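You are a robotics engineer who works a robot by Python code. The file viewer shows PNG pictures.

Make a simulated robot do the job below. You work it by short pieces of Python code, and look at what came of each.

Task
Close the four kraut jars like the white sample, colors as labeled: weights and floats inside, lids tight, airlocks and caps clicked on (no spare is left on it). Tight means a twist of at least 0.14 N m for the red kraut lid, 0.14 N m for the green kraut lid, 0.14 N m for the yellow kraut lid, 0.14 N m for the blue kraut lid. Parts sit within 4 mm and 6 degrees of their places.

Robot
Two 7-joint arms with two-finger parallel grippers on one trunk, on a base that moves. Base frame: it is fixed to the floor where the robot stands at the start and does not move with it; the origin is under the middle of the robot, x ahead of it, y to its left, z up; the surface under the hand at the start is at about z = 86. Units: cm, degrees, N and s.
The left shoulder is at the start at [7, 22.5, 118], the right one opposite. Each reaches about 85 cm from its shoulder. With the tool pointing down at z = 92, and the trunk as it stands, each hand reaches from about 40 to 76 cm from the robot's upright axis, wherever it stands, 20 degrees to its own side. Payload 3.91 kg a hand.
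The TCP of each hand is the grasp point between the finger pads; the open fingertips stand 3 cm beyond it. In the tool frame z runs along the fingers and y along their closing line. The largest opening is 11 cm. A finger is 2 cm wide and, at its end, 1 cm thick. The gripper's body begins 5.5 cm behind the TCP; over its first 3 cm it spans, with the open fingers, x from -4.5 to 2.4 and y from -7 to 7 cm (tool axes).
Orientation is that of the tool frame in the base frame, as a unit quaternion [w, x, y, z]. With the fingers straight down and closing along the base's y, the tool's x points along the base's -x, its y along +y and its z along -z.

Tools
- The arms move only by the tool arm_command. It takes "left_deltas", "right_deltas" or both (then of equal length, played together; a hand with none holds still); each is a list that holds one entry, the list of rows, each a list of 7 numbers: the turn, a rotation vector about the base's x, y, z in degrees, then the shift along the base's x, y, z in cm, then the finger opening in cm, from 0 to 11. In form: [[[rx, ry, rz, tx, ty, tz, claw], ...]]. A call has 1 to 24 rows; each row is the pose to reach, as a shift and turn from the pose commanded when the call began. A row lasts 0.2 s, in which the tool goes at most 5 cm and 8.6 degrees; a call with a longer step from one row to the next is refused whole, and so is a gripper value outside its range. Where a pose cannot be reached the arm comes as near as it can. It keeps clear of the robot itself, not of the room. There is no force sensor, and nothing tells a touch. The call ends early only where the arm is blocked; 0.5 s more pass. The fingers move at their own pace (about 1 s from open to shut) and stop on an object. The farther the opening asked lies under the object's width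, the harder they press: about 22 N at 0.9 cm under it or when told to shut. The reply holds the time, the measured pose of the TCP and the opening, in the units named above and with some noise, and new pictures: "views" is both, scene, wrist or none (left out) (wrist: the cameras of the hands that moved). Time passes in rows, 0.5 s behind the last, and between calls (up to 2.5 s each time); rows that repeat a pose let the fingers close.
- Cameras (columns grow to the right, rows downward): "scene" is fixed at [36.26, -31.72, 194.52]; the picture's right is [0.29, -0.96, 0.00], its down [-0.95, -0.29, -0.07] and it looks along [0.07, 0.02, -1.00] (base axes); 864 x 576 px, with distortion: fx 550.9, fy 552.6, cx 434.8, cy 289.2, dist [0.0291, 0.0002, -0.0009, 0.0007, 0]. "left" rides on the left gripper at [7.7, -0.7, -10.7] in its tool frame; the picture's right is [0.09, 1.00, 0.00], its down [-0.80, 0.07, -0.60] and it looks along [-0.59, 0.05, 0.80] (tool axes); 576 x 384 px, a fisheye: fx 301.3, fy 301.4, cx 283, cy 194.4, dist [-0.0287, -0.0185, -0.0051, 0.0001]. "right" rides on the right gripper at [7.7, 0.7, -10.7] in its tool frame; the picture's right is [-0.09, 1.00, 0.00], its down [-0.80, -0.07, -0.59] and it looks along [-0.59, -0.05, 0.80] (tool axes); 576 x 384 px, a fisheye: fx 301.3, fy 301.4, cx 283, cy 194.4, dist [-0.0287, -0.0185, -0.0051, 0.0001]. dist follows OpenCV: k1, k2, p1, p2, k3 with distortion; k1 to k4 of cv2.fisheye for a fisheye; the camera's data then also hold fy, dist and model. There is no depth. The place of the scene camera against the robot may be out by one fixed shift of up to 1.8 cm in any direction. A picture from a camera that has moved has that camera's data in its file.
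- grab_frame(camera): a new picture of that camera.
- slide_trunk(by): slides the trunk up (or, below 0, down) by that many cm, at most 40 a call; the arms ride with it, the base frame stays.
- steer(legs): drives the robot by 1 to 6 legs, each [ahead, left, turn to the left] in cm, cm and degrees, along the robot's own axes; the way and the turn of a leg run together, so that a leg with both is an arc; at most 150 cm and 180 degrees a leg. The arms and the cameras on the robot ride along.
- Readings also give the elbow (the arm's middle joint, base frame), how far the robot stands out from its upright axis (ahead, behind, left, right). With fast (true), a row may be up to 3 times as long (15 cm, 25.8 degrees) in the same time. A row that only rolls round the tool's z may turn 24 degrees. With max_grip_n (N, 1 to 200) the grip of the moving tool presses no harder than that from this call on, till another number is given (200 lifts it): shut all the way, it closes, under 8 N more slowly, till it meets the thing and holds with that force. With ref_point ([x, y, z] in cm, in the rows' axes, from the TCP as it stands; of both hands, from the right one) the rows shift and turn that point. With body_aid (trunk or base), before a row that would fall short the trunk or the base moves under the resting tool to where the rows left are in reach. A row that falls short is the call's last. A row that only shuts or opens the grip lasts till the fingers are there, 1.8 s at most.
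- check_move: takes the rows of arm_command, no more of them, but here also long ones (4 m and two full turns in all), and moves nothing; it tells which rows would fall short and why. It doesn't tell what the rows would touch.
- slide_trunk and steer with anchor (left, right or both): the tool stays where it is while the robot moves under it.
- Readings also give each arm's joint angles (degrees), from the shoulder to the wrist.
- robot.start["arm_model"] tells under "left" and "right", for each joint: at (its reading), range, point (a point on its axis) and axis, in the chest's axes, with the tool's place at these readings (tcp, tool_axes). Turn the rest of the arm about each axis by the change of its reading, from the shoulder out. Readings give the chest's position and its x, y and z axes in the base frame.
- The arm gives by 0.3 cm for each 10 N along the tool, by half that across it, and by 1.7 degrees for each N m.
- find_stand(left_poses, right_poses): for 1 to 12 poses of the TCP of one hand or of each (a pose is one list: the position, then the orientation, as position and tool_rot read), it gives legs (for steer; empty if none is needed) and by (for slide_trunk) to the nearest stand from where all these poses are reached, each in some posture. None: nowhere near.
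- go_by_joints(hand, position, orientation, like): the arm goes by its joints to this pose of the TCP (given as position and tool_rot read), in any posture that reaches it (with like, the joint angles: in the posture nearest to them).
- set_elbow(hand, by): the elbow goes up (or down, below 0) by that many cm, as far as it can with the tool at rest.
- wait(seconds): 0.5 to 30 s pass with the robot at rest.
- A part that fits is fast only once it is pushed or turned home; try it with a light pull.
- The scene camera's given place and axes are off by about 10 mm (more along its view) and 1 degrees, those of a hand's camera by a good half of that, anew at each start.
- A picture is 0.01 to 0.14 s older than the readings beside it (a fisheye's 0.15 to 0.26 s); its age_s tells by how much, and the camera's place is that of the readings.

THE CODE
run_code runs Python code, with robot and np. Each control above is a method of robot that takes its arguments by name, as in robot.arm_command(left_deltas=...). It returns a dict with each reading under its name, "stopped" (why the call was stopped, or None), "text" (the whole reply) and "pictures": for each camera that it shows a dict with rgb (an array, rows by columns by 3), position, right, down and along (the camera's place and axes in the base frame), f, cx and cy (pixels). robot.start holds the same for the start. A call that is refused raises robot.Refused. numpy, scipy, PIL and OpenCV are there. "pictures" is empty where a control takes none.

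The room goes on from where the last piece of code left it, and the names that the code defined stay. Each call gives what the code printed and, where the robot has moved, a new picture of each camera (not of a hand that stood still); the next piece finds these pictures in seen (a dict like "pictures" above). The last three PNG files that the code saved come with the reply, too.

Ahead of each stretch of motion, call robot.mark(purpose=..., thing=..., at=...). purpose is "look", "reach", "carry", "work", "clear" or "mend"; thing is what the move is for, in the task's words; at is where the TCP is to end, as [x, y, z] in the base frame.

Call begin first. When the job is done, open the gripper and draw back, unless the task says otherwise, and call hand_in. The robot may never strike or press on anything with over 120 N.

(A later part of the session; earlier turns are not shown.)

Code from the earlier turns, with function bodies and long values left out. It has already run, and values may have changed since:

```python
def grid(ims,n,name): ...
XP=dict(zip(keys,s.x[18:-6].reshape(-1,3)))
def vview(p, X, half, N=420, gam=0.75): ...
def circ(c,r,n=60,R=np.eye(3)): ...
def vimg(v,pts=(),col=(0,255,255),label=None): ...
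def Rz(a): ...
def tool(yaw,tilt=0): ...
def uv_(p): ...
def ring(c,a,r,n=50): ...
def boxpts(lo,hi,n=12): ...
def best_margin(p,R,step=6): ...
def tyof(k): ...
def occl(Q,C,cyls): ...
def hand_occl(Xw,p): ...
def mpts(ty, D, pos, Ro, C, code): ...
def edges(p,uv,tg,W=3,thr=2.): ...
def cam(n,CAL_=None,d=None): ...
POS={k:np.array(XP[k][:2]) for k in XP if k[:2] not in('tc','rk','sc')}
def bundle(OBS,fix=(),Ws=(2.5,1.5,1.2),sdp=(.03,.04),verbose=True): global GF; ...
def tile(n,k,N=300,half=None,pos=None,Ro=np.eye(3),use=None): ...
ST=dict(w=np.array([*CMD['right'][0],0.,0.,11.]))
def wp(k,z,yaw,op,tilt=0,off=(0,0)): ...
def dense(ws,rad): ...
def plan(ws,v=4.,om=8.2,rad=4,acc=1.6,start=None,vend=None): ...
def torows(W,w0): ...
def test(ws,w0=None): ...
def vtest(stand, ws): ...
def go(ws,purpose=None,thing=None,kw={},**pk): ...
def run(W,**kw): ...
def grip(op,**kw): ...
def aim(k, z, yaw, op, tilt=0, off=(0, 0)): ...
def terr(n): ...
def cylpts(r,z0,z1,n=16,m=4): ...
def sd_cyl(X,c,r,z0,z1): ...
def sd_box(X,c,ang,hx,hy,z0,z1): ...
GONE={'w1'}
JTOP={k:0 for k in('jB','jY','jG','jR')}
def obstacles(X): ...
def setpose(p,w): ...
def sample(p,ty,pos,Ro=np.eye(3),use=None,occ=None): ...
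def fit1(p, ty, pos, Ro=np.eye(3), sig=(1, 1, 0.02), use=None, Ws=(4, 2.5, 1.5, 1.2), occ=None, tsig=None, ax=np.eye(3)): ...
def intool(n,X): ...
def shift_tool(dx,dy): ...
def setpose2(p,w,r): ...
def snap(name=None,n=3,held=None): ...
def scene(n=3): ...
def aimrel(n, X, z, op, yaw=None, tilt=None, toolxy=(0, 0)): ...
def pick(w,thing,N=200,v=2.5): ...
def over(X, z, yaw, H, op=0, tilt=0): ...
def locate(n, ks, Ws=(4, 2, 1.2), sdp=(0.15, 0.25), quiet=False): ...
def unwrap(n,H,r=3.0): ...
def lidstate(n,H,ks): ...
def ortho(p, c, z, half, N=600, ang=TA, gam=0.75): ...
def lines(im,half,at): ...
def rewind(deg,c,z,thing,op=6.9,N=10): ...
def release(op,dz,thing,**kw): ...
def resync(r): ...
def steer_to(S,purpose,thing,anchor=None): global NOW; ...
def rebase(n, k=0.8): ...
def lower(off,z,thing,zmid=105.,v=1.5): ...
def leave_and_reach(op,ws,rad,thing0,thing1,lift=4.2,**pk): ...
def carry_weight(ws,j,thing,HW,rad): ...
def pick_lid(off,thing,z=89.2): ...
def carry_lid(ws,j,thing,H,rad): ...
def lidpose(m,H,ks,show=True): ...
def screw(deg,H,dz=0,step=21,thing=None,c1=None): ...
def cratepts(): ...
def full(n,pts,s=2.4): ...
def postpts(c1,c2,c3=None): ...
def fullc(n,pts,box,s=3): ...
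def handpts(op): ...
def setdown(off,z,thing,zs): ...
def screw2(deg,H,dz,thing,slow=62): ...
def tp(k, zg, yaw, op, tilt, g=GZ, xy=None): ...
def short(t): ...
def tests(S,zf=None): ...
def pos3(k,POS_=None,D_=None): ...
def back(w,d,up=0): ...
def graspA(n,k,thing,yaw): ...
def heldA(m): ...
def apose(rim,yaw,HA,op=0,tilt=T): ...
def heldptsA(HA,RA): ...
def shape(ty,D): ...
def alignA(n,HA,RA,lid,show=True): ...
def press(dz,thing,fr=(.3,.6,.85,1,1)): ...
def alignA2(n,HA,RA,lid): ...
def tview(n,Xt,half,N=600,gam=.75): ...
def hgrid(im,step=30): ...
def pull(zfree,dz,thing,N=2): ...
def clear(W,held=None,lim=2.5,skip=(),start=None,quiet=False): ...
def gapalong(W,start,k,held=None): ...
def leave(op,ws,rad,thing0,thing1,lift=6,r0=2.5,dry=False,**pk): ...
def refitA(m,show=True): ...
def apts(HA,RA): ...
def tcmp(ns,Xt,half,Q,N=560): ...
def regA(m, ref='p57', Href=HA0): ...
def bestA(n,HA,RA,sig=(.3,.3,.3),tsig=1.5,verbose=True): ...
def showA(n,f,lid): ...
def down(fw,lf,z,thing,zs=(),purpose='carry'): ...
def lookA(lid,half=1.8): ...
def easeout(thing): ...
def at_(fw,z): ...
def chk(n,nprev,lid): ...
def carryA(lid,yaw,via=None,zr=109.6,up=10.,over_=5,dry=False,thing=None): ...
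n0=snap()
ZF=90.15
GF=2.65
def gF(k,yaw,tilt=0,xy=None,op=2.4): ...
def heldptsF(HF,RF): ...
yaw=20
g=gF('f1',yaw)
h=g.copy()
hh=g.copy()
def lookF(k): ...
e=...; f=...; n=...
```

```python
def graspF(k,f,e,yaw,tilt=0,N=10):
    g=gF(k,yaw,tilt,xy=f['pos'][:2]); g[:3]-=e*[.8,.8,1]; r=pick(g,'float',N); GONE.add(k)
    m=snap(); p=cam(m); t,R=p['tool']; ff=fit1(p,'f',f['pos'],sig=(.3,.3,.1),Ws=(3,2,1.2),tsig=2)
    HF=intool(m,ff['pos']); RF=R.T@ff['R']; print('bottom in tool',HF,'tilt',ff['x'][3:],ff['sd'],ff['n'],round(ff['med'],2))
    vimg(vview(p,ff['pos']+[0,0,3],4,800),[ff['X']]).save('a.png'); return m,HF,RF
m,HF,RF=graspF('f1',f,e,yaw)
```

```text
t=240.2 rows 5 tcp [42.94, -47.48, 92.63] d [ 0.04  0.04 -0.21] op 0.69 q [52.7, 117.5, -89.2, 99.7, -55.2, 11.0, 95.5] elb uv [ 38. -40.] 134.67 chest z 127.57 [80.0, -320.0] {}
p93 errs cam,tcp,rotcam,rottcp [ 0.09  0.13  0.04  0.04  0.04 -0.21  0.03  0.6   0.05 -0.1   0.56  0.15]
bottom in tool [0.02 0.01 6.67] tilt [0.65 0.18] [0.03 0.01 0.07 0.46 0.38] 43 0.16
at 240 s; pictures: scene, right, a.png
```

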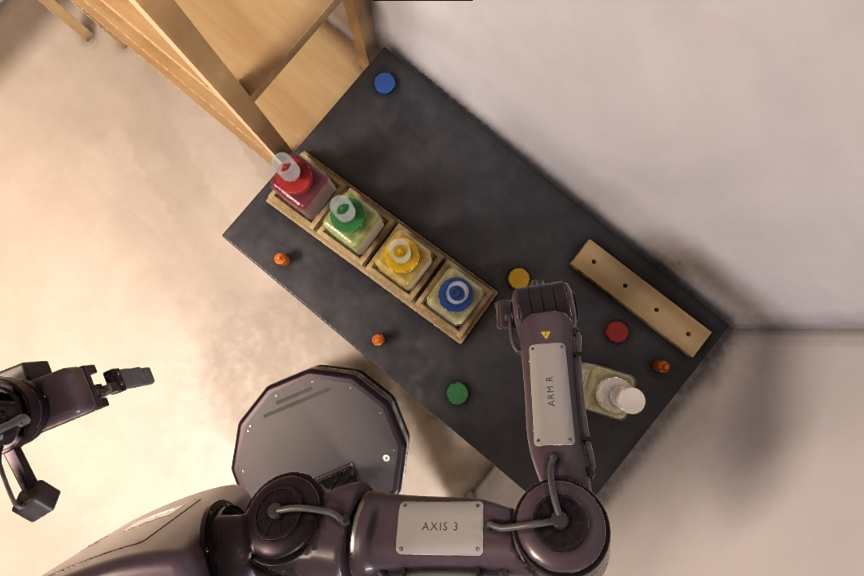

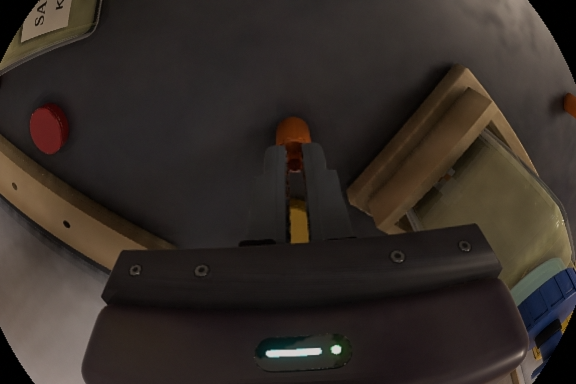

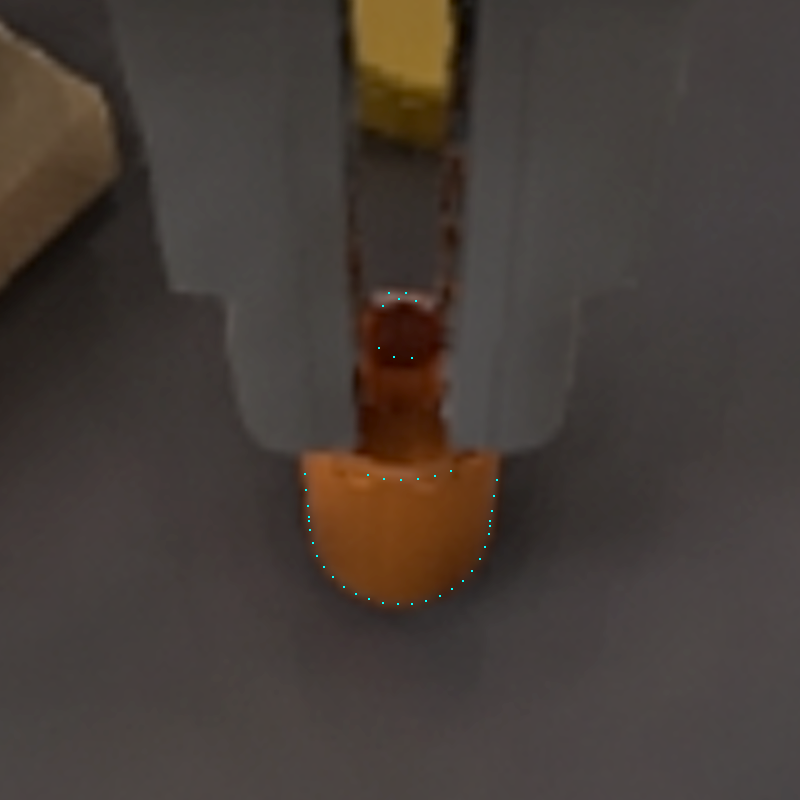

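```python
def carryF(j,yaw,via=None,tilt=0,zup=116.5,rad=None,dry=False):
    w=ST['w'].copy(); Rt=tool(yaw,tilt); e=np.array([*(np.r_[POS['a'+j[1]+'@'],108.7]-Rt@HF),yaw,tilt,0]); b=e.copy(); b[2]+=2.6
    a=w.copy(); a[2]=zup
    ws=([a] if via is None else via)+[b,e]; rad=rad or [6]*(len(ws)-2)+[2.]
    W=plan(ws,rad=rad,vend=.3); c=clear(W,heldptsF(HF,RF),start=np.r_[w[:5],.7],lim=3); t_=test(ws); print(t_,len(W)); print(gapalong(W,w,j,heldptsF(HF,RF)))
    if dry or not t_.startswith('every') or any(v[0]<1.0 for k,v in c.items() if k[1] not in(j,'table')): return None
    robot.mark(purpose='carry',thing='float',at=[round(float(x),1) for x in e[:3]]); return run(W)
def alignF(j):
    k=snap(); p=cam(k); t,R=p['tool']; ff=fit1(p,'f',t+R@HF,R@RF,sig=(.1,.1,.1),Ws=(3,2,1.2),tsig=1)
    oc=[(ff['pos'],ff['R'],[(1.15,-.1,3.4)])]
    fl=fit1(p,'lid',pos3('lid'+j[1]+'@'),sig=(.5,.5,.1),occ=oc+[(pos3('a'+j[1]+'@'),np.eye(3),[(1.8,-5.5,0.1)])],Ws=(4,2,1.2))
    fa=fit1(p,'a',np.r_[fl['pos'][:2],fl['pos'][2]+8.6],sig=(.2,.2,.1),occ=oc,Ws=(2.5,1.5,1.2))
    Ry=Rz(ST['w'][3]); print('float in tool',intool(k,ff['pos']),'was',HF,'axis',(Ry.T@ff['R'][:,2])[:2]*57.3)
    d1=Ry.T@(fa['pos']-ff['pos']); d2=Ry.T@(fl['pos']+[0,0,8.6]-ff['pos']); print('rim-bottom',d1,'by lid',d2,'rim',fa['pos'],fa['n'],round(fa['med'],2),'lid',fl['pos'],fl['n'],round(fl['med'],2))
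    grid([vimg(vview(p,fa['pos']+[0,0,-1],5,760)),vimg(vview(p,fa['pos']+[0,0,-1],5,760),[ff['X'],fa['X'],fl['X']])],2,'a.png'); return k,d1,d2
if carryF('jB',20): n,d1,d2=alignF('jB')
```

```text
rows 15 clearances {'body-jB': (2.0, 0.0), 'held-table': (0.1, 0.0), 'held-jB': (0.5, 15.0)}
every row is in reach 15
[6.9, 6.9, 6.9, 6.9, 6.9, 7.3, 9.3, 9.1, 6.8, 4.4, 3.0, 2.9, 2.6, 1.5, 0.8, 0.5]
t=243.5 rows 15 tcp [42.68, -34.6, 115.29] d [ 0.24  0.   -0.08] op 0.69 q [31.3, 134.6, -36.5, 117.2, -74.5, 34.1, 115.9] elb uv [ 33. -37.] 145.71 chest z 127.76 [50.0, -290.0] {}
p94 errs cam,tcp,rotcam,rottcp [ 0.15 -0.07  0.1   0.24  0.   -0.08 -0.03  0.33  0.07 -0.04  0.23  0.04]
float in tool [-0.    0.01  6.71] was [0.02 0.01 6.67] axis [ 0.04 -1.  ]
rim-bottom [-0.06  0.02 -0.64] by lid [-0.04  0.02 -0.72] rim [ 42.51 -34.63 108.03] 100 0.17 lid [ 42.53 -34.62  99.34] 90 0.34
at 244 s; pictures: scene, right, a.png
```

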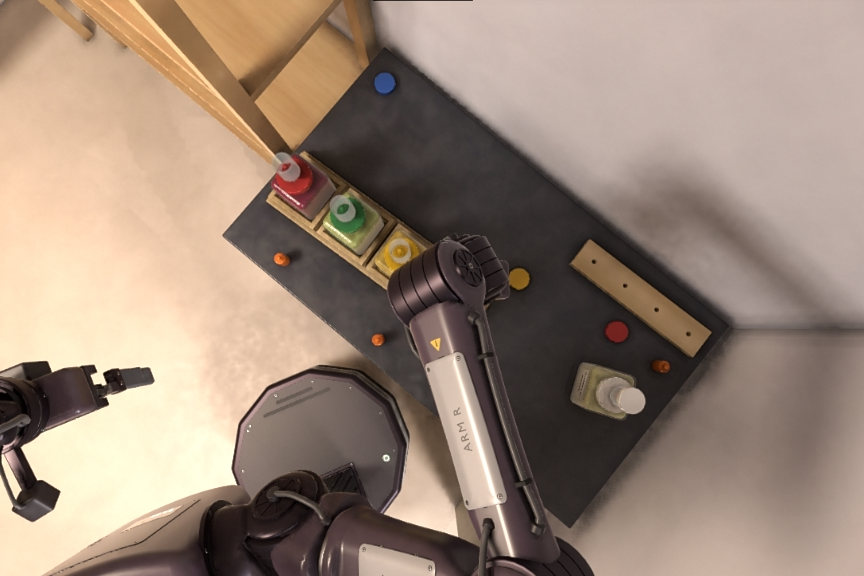

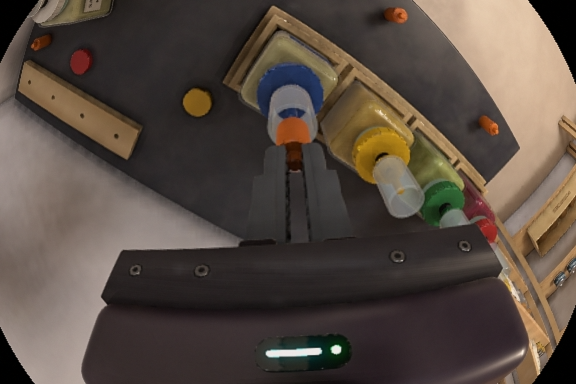

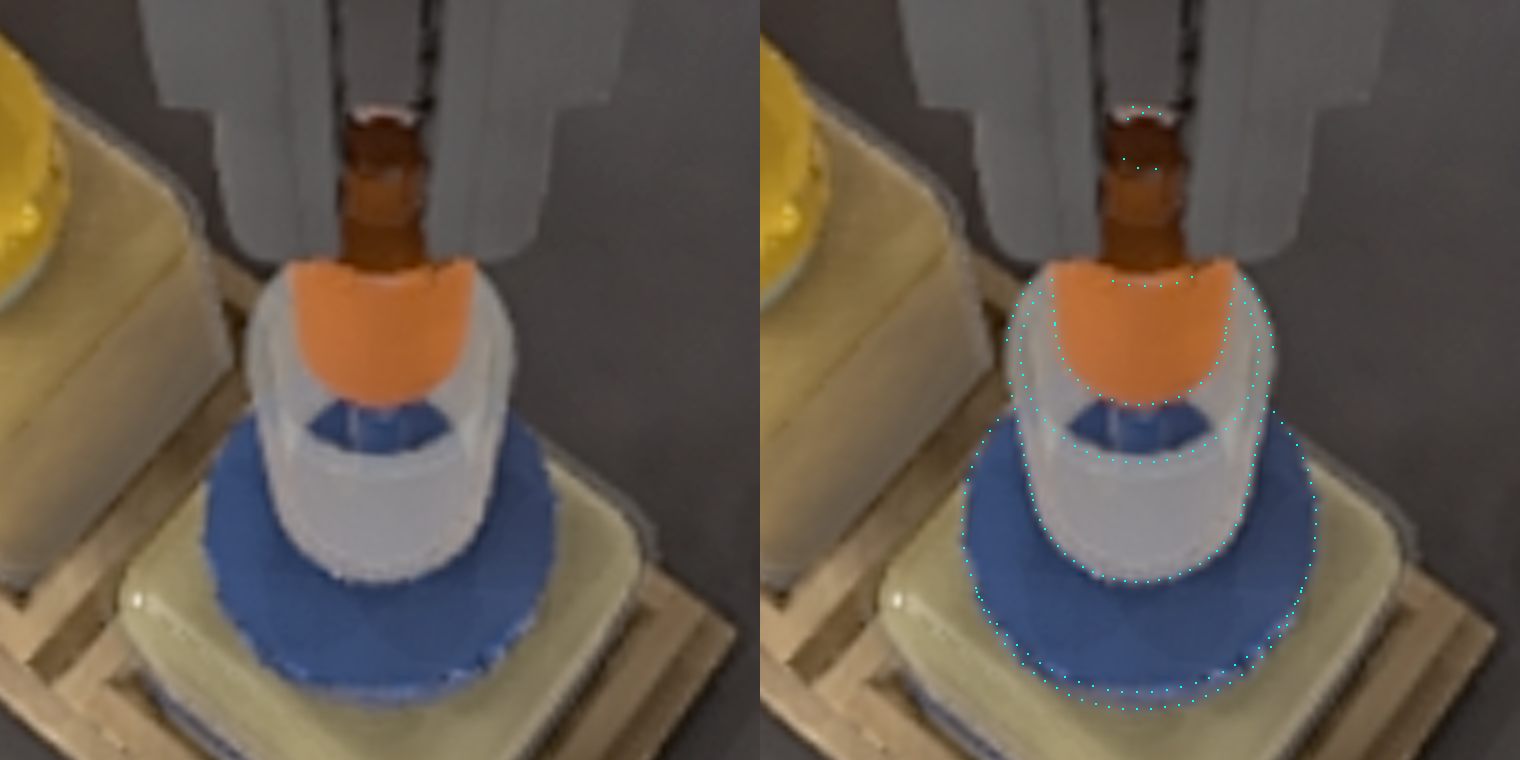

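```python
w=ST['w'].copy(); e=w.copy(); e[:2]+=(Rz(w[3])@[-.07,.02,0])[:2]; e[2]=111.2
go([e],'carry','float',v=1.5,acc=.7)
n=snap(); p=cam(n); c=pos3('aB@'); vimg(vview(p,c+[0,0,-2],5,800),[np.vstack([circ(c,1.68,40),circ(c-[0,0,5.05],1.68,40)])]).save('a.png')
```

```text
t=244.9 rows 5 tcp [42.47, -34.66, 111.19] d [ 0.1  -0.05 -0.01] op 0.69 q [32.6, 131.3, -42.5, 119.2, -70.5, 28.2, 118.0] elb uv [ 34. -38.] 144.39 chest z 127.76 [50.0, -290.0] {}
p95 errs cam,tcp,rotcam,rottcp [ 0.2  -0.08  0.07  0.1  -0.05 -0.01 -0.13  0.21  0.03 -0.04  0.23  0.04]
at 245 s; pictures: scene, right, a.png
```

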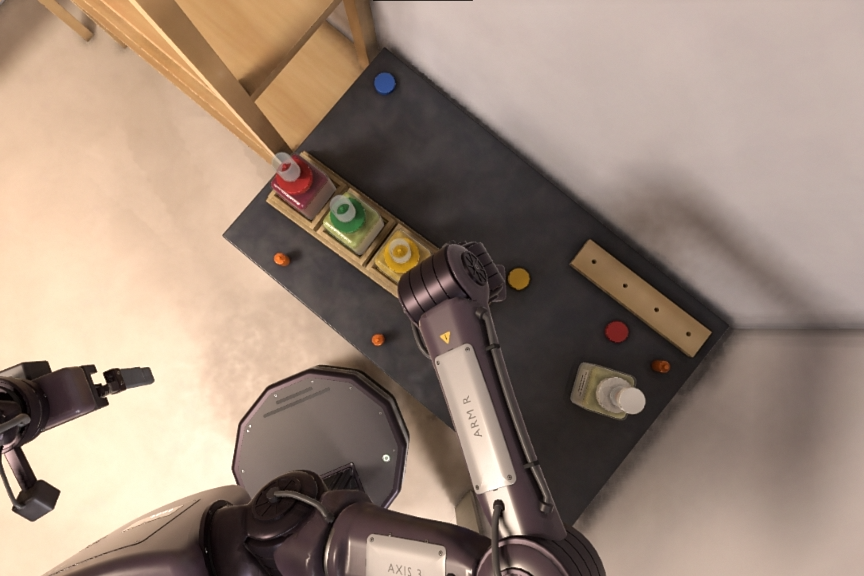

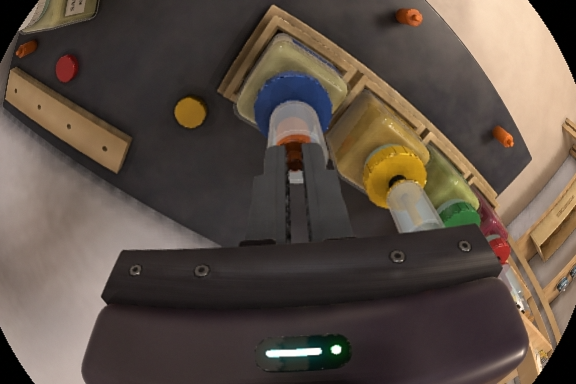

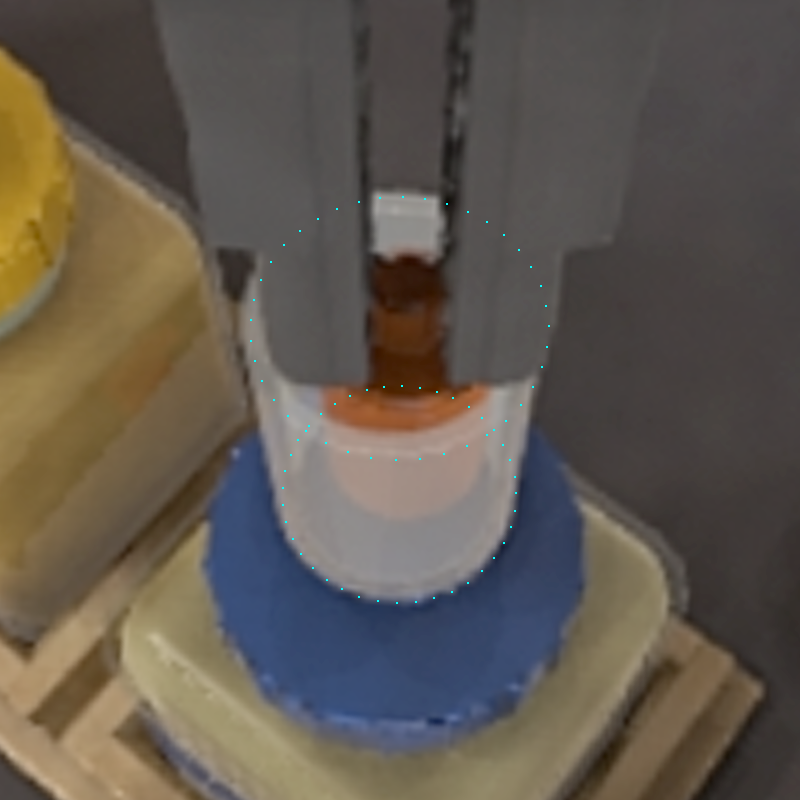

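```python
robot.mark(purpose='clear',thing='float',at=[round(float(x),1) for x in ST['w'][:3]]); grip(2.4,max_grip_n=200)
def seeF(j,k=None):
    k=k or snap(); p=cam(k)
    fl=fit1(p,'lid',pos3('lid'+j[1]+'@'),sig=(.5,.5,.1),occ=[(pos3('a'+j[1]+'@'),np.eye(3),[(1.8,-5.5,0.1)])],Ws=(4,2,1.2))
    fa=fit1(p,'a',np.r_[fl['pos'][:2],fl['pos'][2]+8.6],sig=(.2,.2,.1),Ws=(2.5,1.5,1.2)); c=fa['pos']
    Q=np.vstack([circ(c-[0,0,5.0],1.04,30),circ(c-[0,0,5-3.34],1.04,30),circ(c-[0,0,5-4.43],.32,12)])
    grid([vimg(vview(p,c+[0,0,-2],4,760)),vimg(vview(p,c+[0,0,-2],4,760),[Q,fa['X']])],2,'a.png'); print(c); return k
n=seeF('jB')
```

```text
t=245.7 rows 1 tcp [42.47, -34.63, 111.19] d [ 0.1  -0.02 -0.01] op 2.4 q [32.7, 131.3, -42.5, 119.2, -70.5, 28.2, 117.9] elb uv [ 34. -38.] 144.39 chest z 127.76 [50.0, -290.0] {}
p96 errs cam,tcp,rotcam,rottcp [ 0.2  -0.07  0.07  0.1  -0.02 -0.01 -0.1   0.2   0.05 -0.06  0.34  0.04]
[ 42.41 -34.6  107.9 ]
at 246 s; pictures: scene, right, a.png
```

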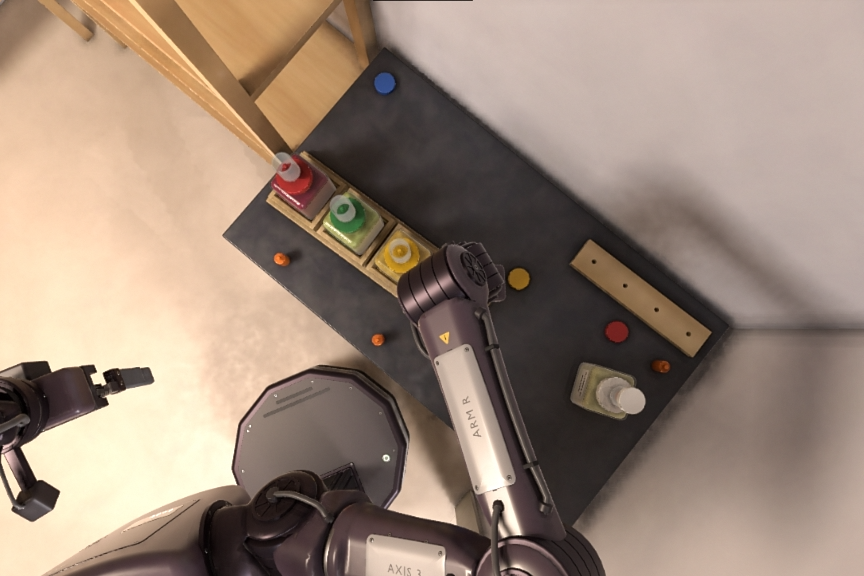

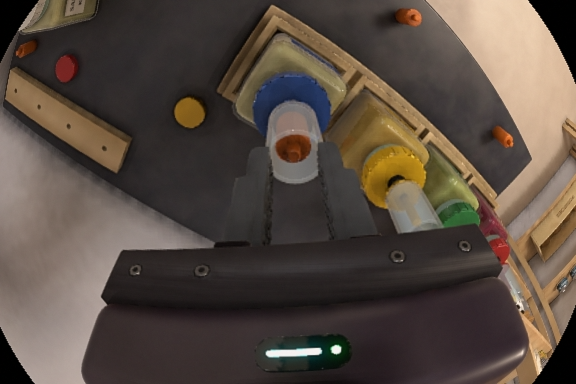

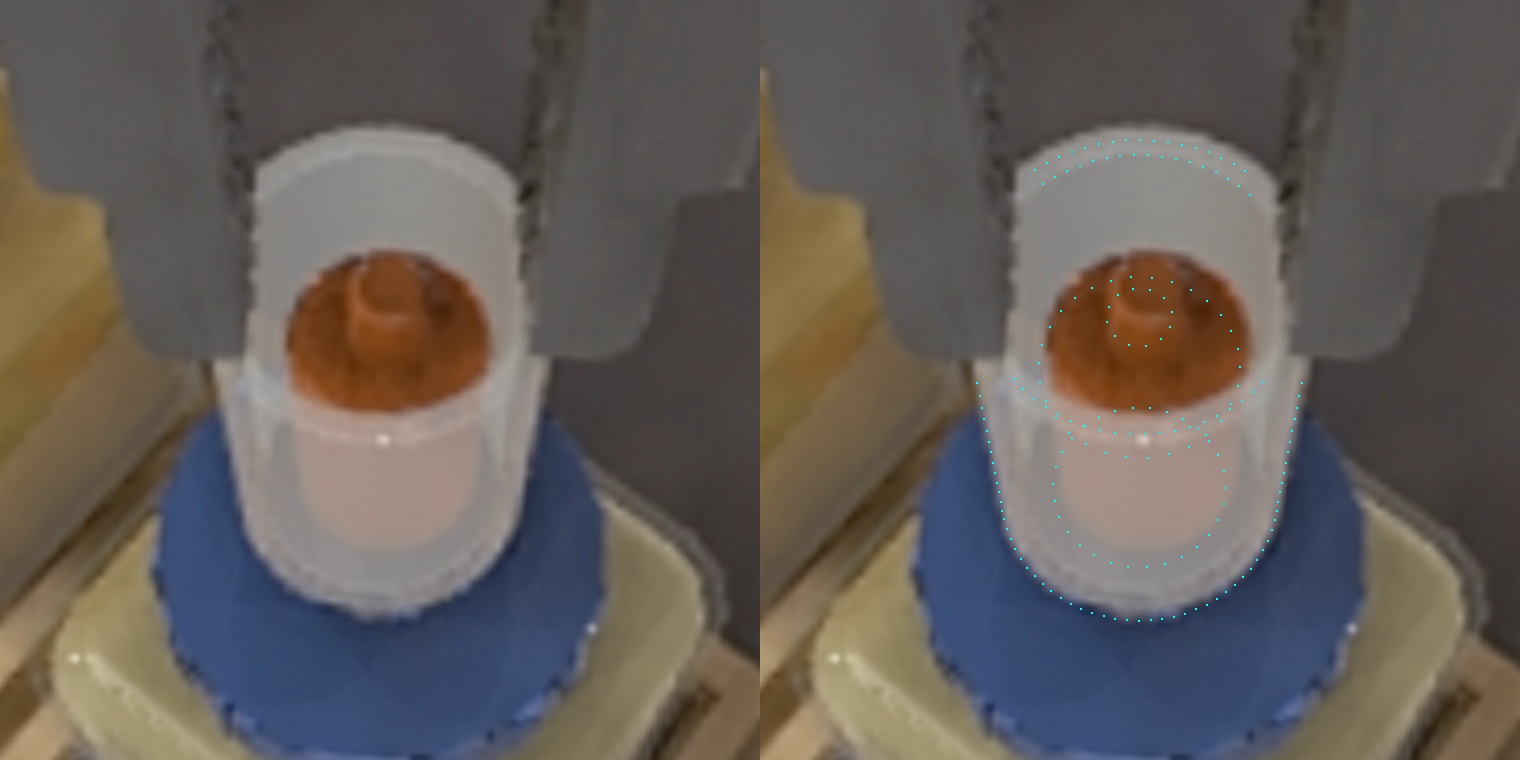

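```python
print(uv_(POS['f2']),uv_(XP['scap']))
for yp,tl in((20,0),(10,0),(0,0),(-10,0),(-22,0),(-70,0),(-80,0),(-90,0),(-100,0),(-80,12),(-90,12),(-100,12),(-90,20)):
    g=gF('f2',yp,tl); h=g.copy(); h[2]+=2.6; hh=g.copy(); hh[2]=108
    print(yp,tl,end=' '); clear(plan([h,g],start=hh),start=hh,lim=4,skip=('f2','table')); print('   ',test([hh,h,g])[:100])
```

```text
[ 67.81 -54.39] [ 56.87 -47.57]
20 0 rows 7 clearances {'body-wallR': (1.4, 7.0), 'camera-wallR': (-0.5, 0.0), 'wrist-wallR': (2.4, 0.0), 'body-sample': (1.8, 7.0), 'finger-rack': (2.7, 7.0)}
    every row is in reach
10 0 rows 7 clearances {'body-wallR': (1.1, 0.0), 'camera-wallR': (0.9, 7.0), 'wrist-wallR': (2.5, 7.0), 'body-sample': (1.7, 7.0), 'finger-rack': (2.8, 7.0)}
    every row is in reach
0 0 rows 7 clearances {'body-wallR': (1.0, 0.0), 'camera-wallR': (2.5, 7.0), 'wrist-wallR': (2.4, 0.0), 'body-sample': (1.9, 7.0), 'finger-rack': (3.0, 7.0)}
    every row is in reach
-10 0 rows 7 clearances {'body-wallR': (1.1, 0.0), 'wrist-wallR': (2.5, 7.0), 'body-sample': (2.4, 7.0), 'finger-rack': (3.3, 7.0)}
    every row is in reach
-22 0 rows 7 clearances {'body-wallR': (1.5, 7.0), 'wrist-wallR': (2.4, 0.0), 'camera-sample': (3.1, 5.7), 'body-sample': (3.3, 7.0), 'finger-rack': (3.6, 7.0)}
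    every row is in reach
-70 0 rows 7 clearances {'body-wallR': (1.6, 7.0), 'wrist-wallR': (2.4, 0.0), 'camera-sample': (1.1, 7.0), 'finger-rack': (2.6, 7.0)}
    every row is in reach
-80 0 rows 7 clearances {'body-wallR': (2.1, 7.0), 'wrist-wallR': (2.5, 7.0), 'camera-sample': (2.7, 5.7), 'finger-rack': (2.5, 7.0), 'body-sample': (3.9, 7.0)}
    every row is in reach
-90 0 rows 7 clearances {'body-wallR': (2.1, 7.0), 'wrist-wallR': (2.4, 0.0), 'finger-rack': (2.5, 7.0), 'body-sample': (3.0, 7.0)}
    right hand would fall short: row 3 (row 3: joint 3, 7 at its end (1 is at the shoulder); short by 0.
-100 0 rows 7 clearances {'body-wallR': (2.3, 7.0), 'wrist-wallR': (2.5, 7.0), 'body-sample': (2.3, 7.0), 'finger-rack': (2.6, 7.0)}
    right hand would fall short: row 2, 3 (row 2: joint 3, 7 at its end (1 is at the shoulder); short by
-80 12 rows 7 clearances {'body-wallR': (3.6, 7.0), 'camera-sample': (2.2, 7.0), 'wrist-sample': (3.0, 7.0), 'body-sample': (2.1, 7.0), 'finger-rack': (2.7, 7.0), 'finger-sample': (3.9, 7.0)}
    every row is in reach
-90 12 rows 7 clearances {'body-wallR': (3.7, 0.0), 'body-sample': (1.3, 7.0), 'wrist-sample': (3.3, 7.0), 'finger-sample': (3.6, 7.0), 'finger-rack': (2.7, 7.0), 'camera-sample': (3.9, 7.0)}
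    every row is in reach
-100 12 rows 7 clearances {'body-sample': (0.8, 7.0), 'finger-sample': (3.5, 7.0), 'finger-rack': (2.7, 7.0), 'wrist-sample': (3.9, 7.0)}
    every row is in reach
-90 20 rows 7 clearances {'body-sample': (0.1, 7.0), 'wrist-sample': (1.8, 7.0), 'finger-sample': (2.7, 7.0), 'finger-rack': (2.8, 7.0), 'camera-sample': (2.9, 7.0)}
    every row is in reach
at 246 s; pictures: scene
```

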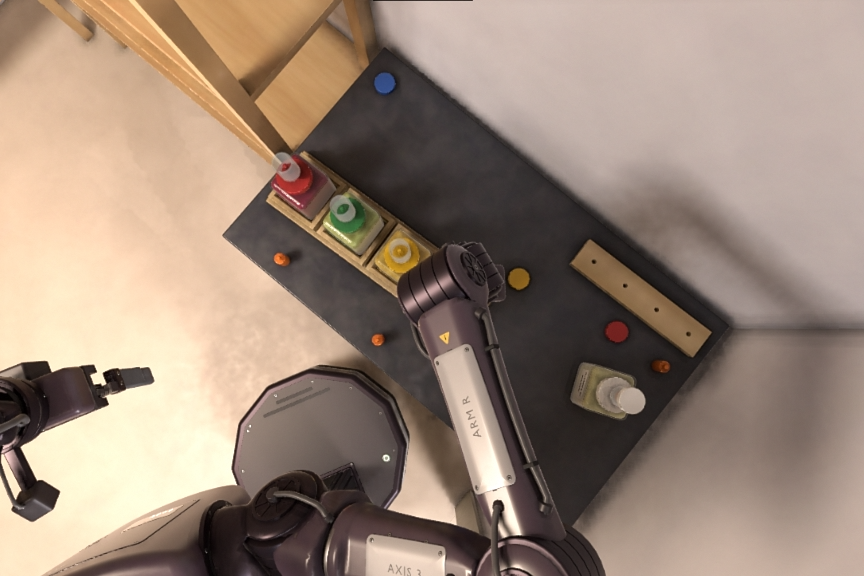

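```python
yaw=-80; tl=8; g=gF('f2',yaw,tl); h=g.copy(); h[2]+=2.6; hh=g.copy(); hh[2]=108; hh[:2]+=[1.,1.5]
w=ST['w'].copy(); a=w.copy(); a[2]+=2.5
mid=np.array([49,-62,112,-60,6,2.4])
ws=[a,mid,hh,h]; rad=[1.8,8,5]; W=plan(ws,rad=rad,vend=.3); c=clear(W,lim=4); t_=test(ws+[g]); print(t_); print(gapalong(W,w,'sample')); print(gapalong(W,w,'wallR'))
```

```text
rows 22 clearances {'finger-jB': (0.0, 0.0), 'body-wallR': (3.1, 22.0), 'camera-sample': (2.5, 21.3), 'finger-f2': (1.9, 22.0)}
every row is in reach
[25.9, 26.3, 25.9, 23.7, 21.6, 19.7, 17.7, 15.7, 14.0, 12.6, 11.5, 10.2, 8.7, 7.5, 6.9, 6.9, 5.7, 5.2, 3.5, 2.8, 2.6, 2.6, 2.5]
[38.0, 38.0, 37.5, 36.3, 34.0, 31.8, 29.7, 27.7, 25.2, 22.9, 20.6, 18.0, 14.8, 11.4, 8.0, 5.6, 4.3, 3.9, 3.6, 3.4, 3.2, 3.1, 3.1]
at 246 s; pictures: scene
```

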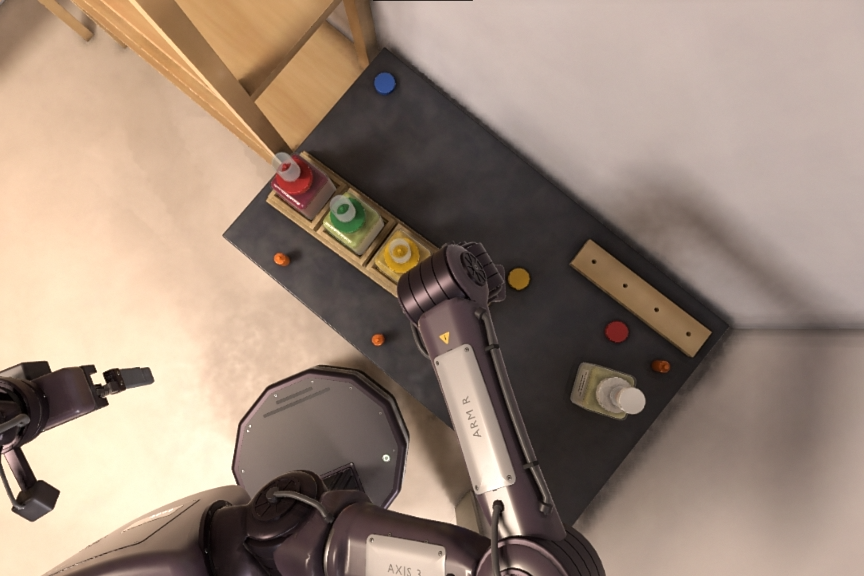

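```python
go(ws,'reach','float',rad=rad,vend=.3); n,f,e=lookF('f2')
```

```text
t=250.6 rows 22 tcp [42.09, -75.88, 95.27] d [ 0.19 -0.11 -0.1 ] op 2.4 q [60.7, 108.8, -113.1, 45.1, -51.6, 33.5, 159.5] elb uv [ 40. -39.] 131.04 chest z 127.78 [50.0, -360.0] {}
p97 errs cam,tcp,rotcam,rottcp [ 0.12  0.03  0.    0.19 -0.11 -0.1   0.15  0.28  0.06  0.18  0.07  0.08]
fit [ 41.93 -76.22  86.07] [ 41.97 -76.13] 86 0.18 err [ 0.13 -0.03 -0.04] in tool [ 0.87 -0.15  9.24]
at 251 s; pictures: scene, right, a.png
```

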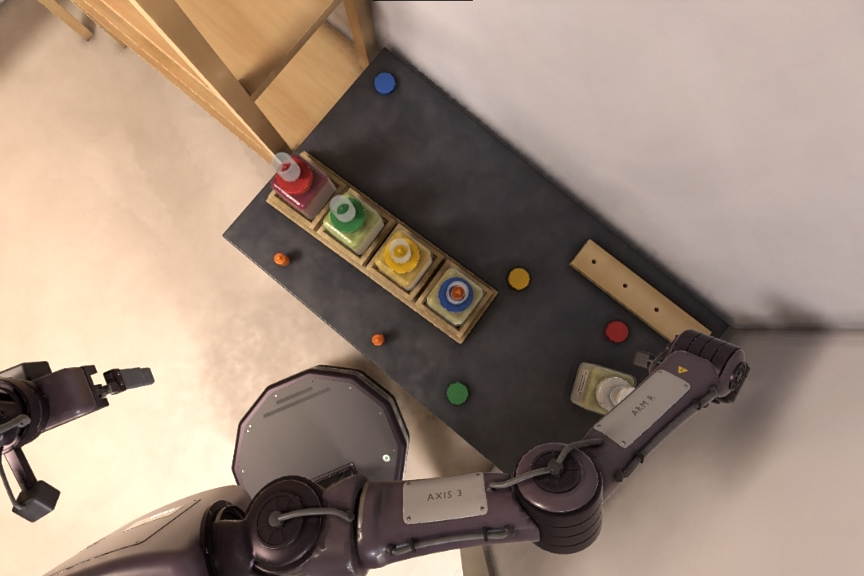

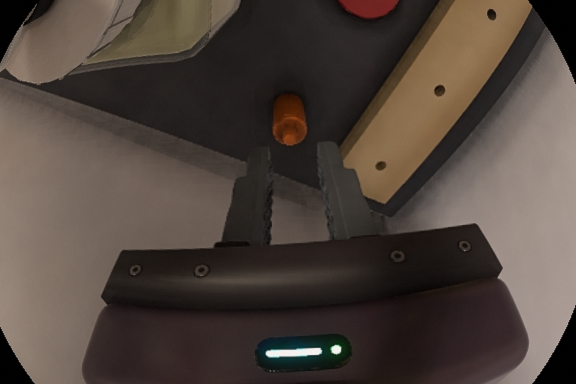

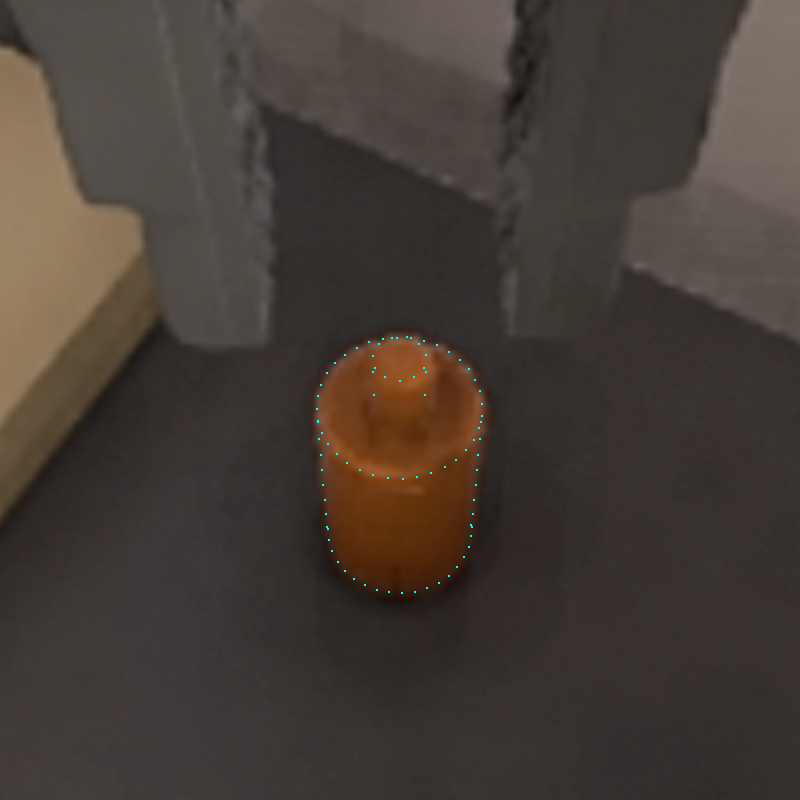

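```python
m,HF,RF=graspF('f2',f,e,yaw,tl)
w=ST['w'].copy(); a=w.copy(); a[2]=107; a[:2]+=[.8,1.2]; mid=np.array([49,-62,114,-55,tl,0])
carryF('jY',20,via=[a,mid],tilt=tl,rad=[6,8,2.],dry=True)
```

```text
t=253.0 rows 5 tcp [42.0, -75.8, 92.66] d [ 0.23  0.03 -0.15] op 0.71 q [66.0, 106.7, -122.1, 43.9, -46.7, 34.7, 162.8] elb uv [ 40. -39.] 129.56 chest z 127.78 [60.0, -360.0] {}
p98 errs cam,tcp,rotcam,rottcp [ 0.28  0.23  0.02  0.23  0.03 -0.15  0.39  0.25  0.06  0.34  0.08  0.08]
bottom in tool [0.52 0.02 6.66] tilt [ 0.19 -0.3 ] [0.01 0.04 0.08 0.37 0.46] 44 0.09
rows 23 clearances {'body-wallR': (3.0, 0.3), 'body-sample': (2.7, 0.0), 'camera-sample': (2.3, 0.0), 'held-table': (0.1, 0.0), 'held-jB': (2.7, 15.7), 'held-jY': (0.5, 23.0)}
every row is in reach 23
[46.6, 46.6, 46.3, 46.0, 45.4, 43.7, 41.0, 38.0, 34.9, 31.7, 28.3, 24.9, 21.6, 18.6, 14.7, 10.9, 7.6, 4.9, 3.1, 2.9, 2.7, 1.6, 0.9, 0.5]
at 253 s; pictures: scene, right, a.png
```

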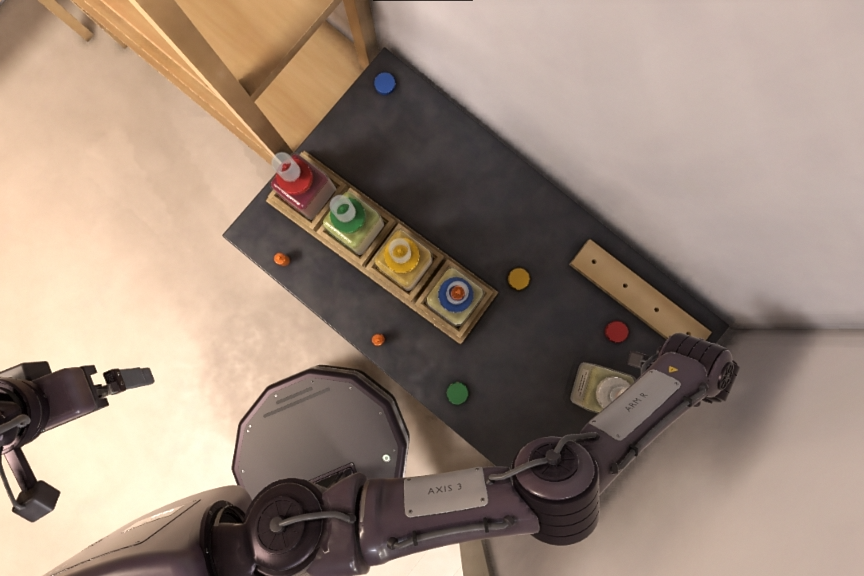

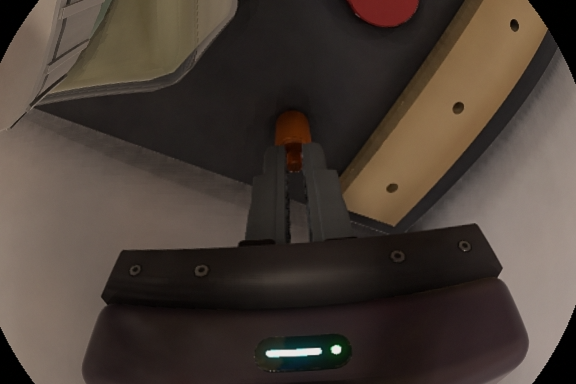

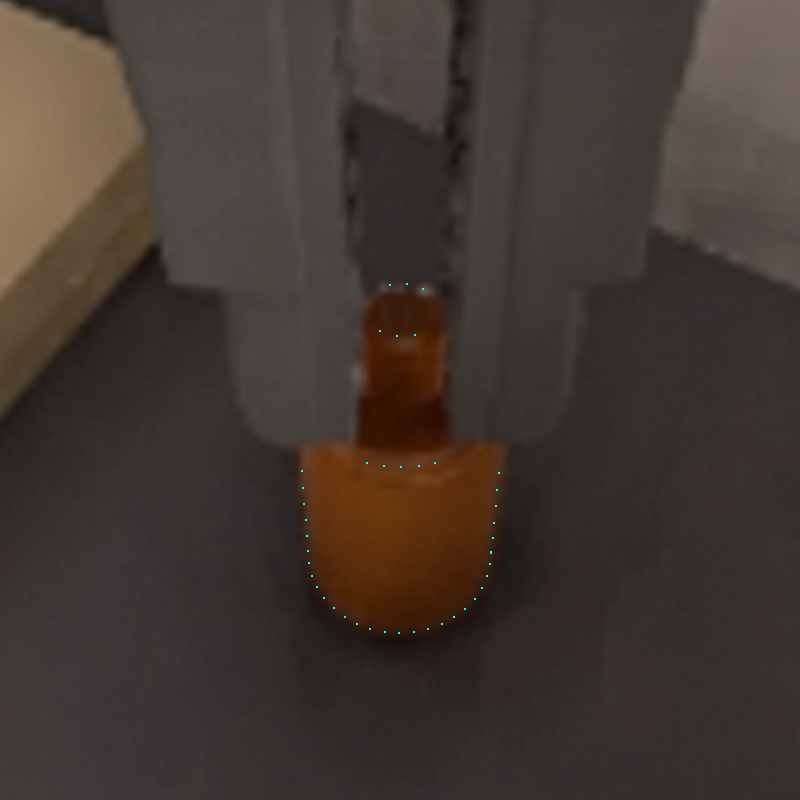

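```python
if carryF('jY',20,via=[a,mid],tilt=tl,rad=[6,8,2.]): n,d1,d2=alignF('jY')
```

```text
rows 23 clearances {'body-wallR': (3.0, 0.3), 'body-sample': (2.7, 0.0), 'camera-sample': (2.3, 0.0), 'held-table': (0.1, 0.0), 'held-jB': (2.7, 15.7), 'held-jY': (0.5, 23.0)}
every row is in reach 23
[46.6, 46.6, 46.3, 46.0, 45.4, 43.7, 41.0, 38.0, 34.9, 31.7, 28.3, 24.9, 21.6, 18.6, 14.7, 10.9, 7.6, 4.9, 3.1, 2.9, 2.7, 1.6, 0.9, 0.5]
t=258.0 rows 23 tcp [45.89, -23.75, 115.29] d [ 0.19  0.14 -0.08] op 0.7 q [18.2, 128.5, -17.1, 119.9, -68.0, 28.0, 135.8] elb uv [ 37. -34.] 145.65 chest z 127.79 [40.0, -310.0] {}
p99 errs cam,tcp,rotcam,rottcp [ 0.14  0.06  0.01  0.19  0.14 -0.08 -0.31  0.36 -0.08 -0.16  0.17 -0.04]
float in tool [0.52 0.03 6.66] was [0.52 0.02 6.66] axis [-0.37  0.14]
rim-bottom [-0.08 -0.   -0.56] by lid [-0.08 -0.   -0.65] rim [ 46.11 -23.7  108.11] 113 0.27 lid [ 46.11 -23.69  99.42] 98 0.25
at 258 s; pictures: scene, right, a.png
```

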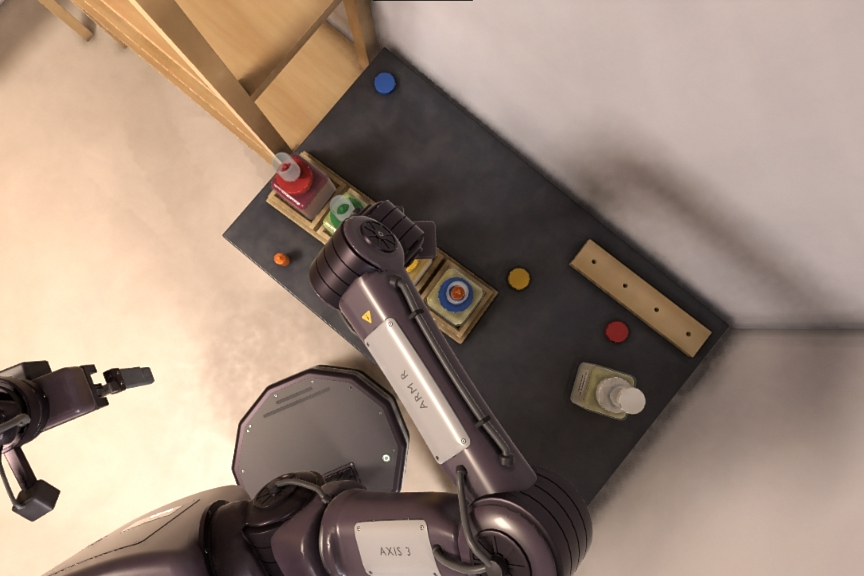

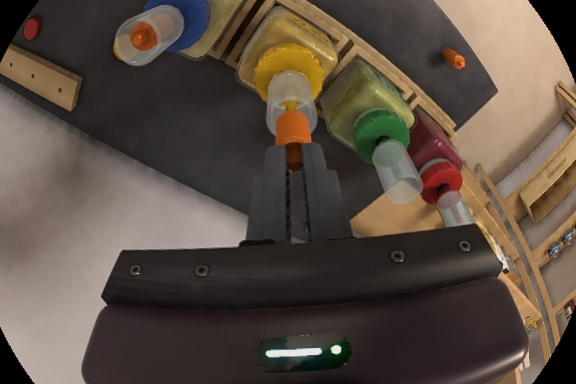

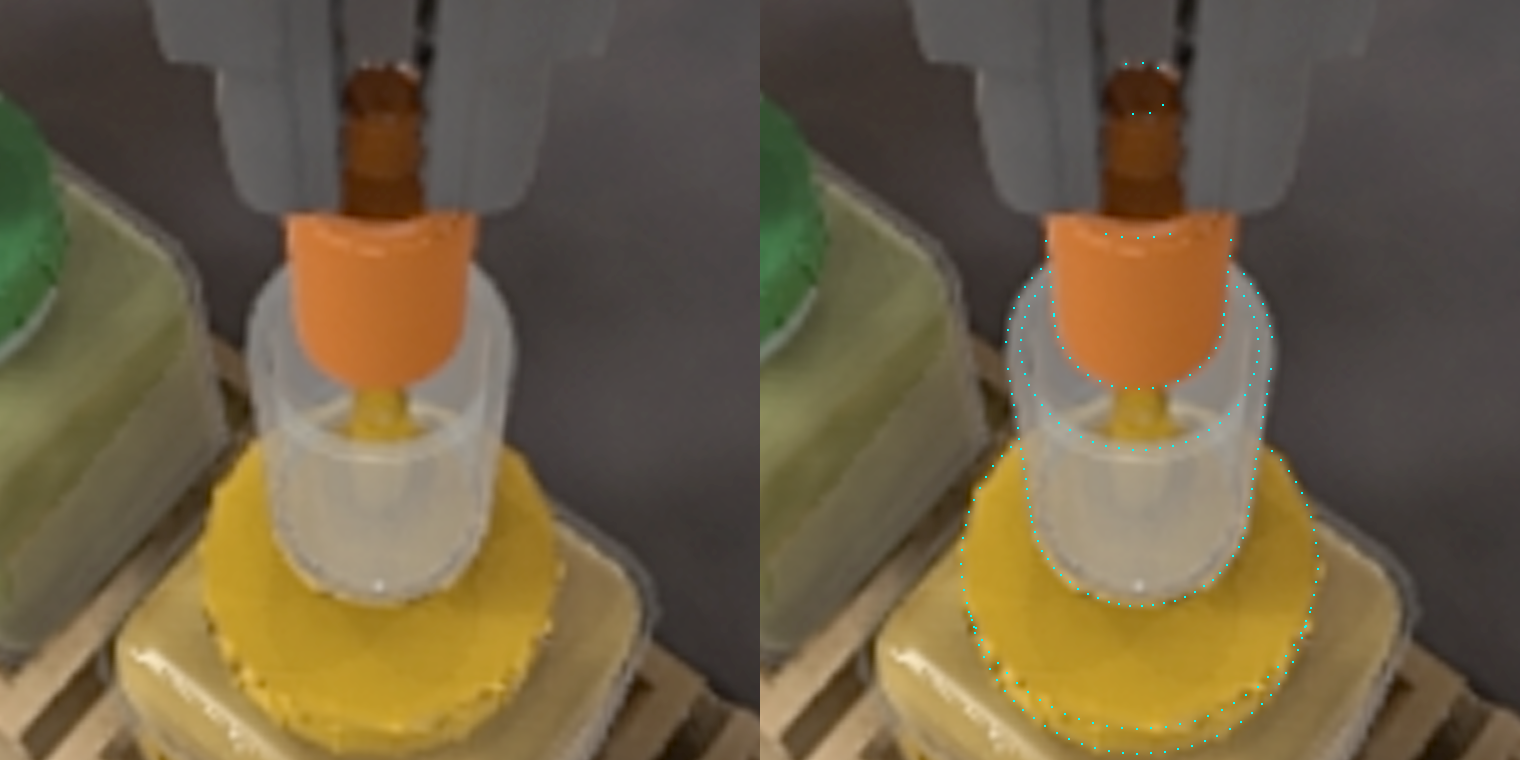

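```python
def dropF(j,d,z,op=2.4):
    w=ST['w'].copy(); e=w.copy(); e[:2]+=(Rz(w[3])@[d[0],d[1],0])[:2]; e[2]=z
    go([e],'carry','float',v=1.5,acc=.7)
    robot.mark(purpose='clear',thing='float',at=[round(float(x),1) for x in ST['w'][:3]]); grip(op,max_grip_n=200)
    return seeF(j)
n=dropF('jY',[-.12,.02],111.3)
```

```text
t=259.2 rows 5 tcp [45.68, -23.92, 111.23] d [ 0.1  -0.   -0.07] op 0.7 q [17.6, 124.7, -21.3, 121.8, -65.2, 21.7, 136.9] elb uv [ 38. -34.] 143.9 chest z 127.79 [40.0, -310.0] {}
t=260.0 rows 1 tcp [45.68, -23.87, 111.25] d [ 0.1   0.05 -0.05] op 2.34 q [17.3, 124.7, -21.0, 121.6, -65.3, 21.8, 137.0] elb uv [ 38. -34.] 144.28 chest z 127.79 [40.0, -310.0] {}
p100 errs cam,tcp,rotcam,rottcp [ 0.07  0.09  0.2   0.1   0.05 -0.05 -0.3   0.25 -0.02 -0.19  0.4  -0.15]
[ 46.02 -23.75 108.22]
at 260 s; pictures: scene, right, a.png
```

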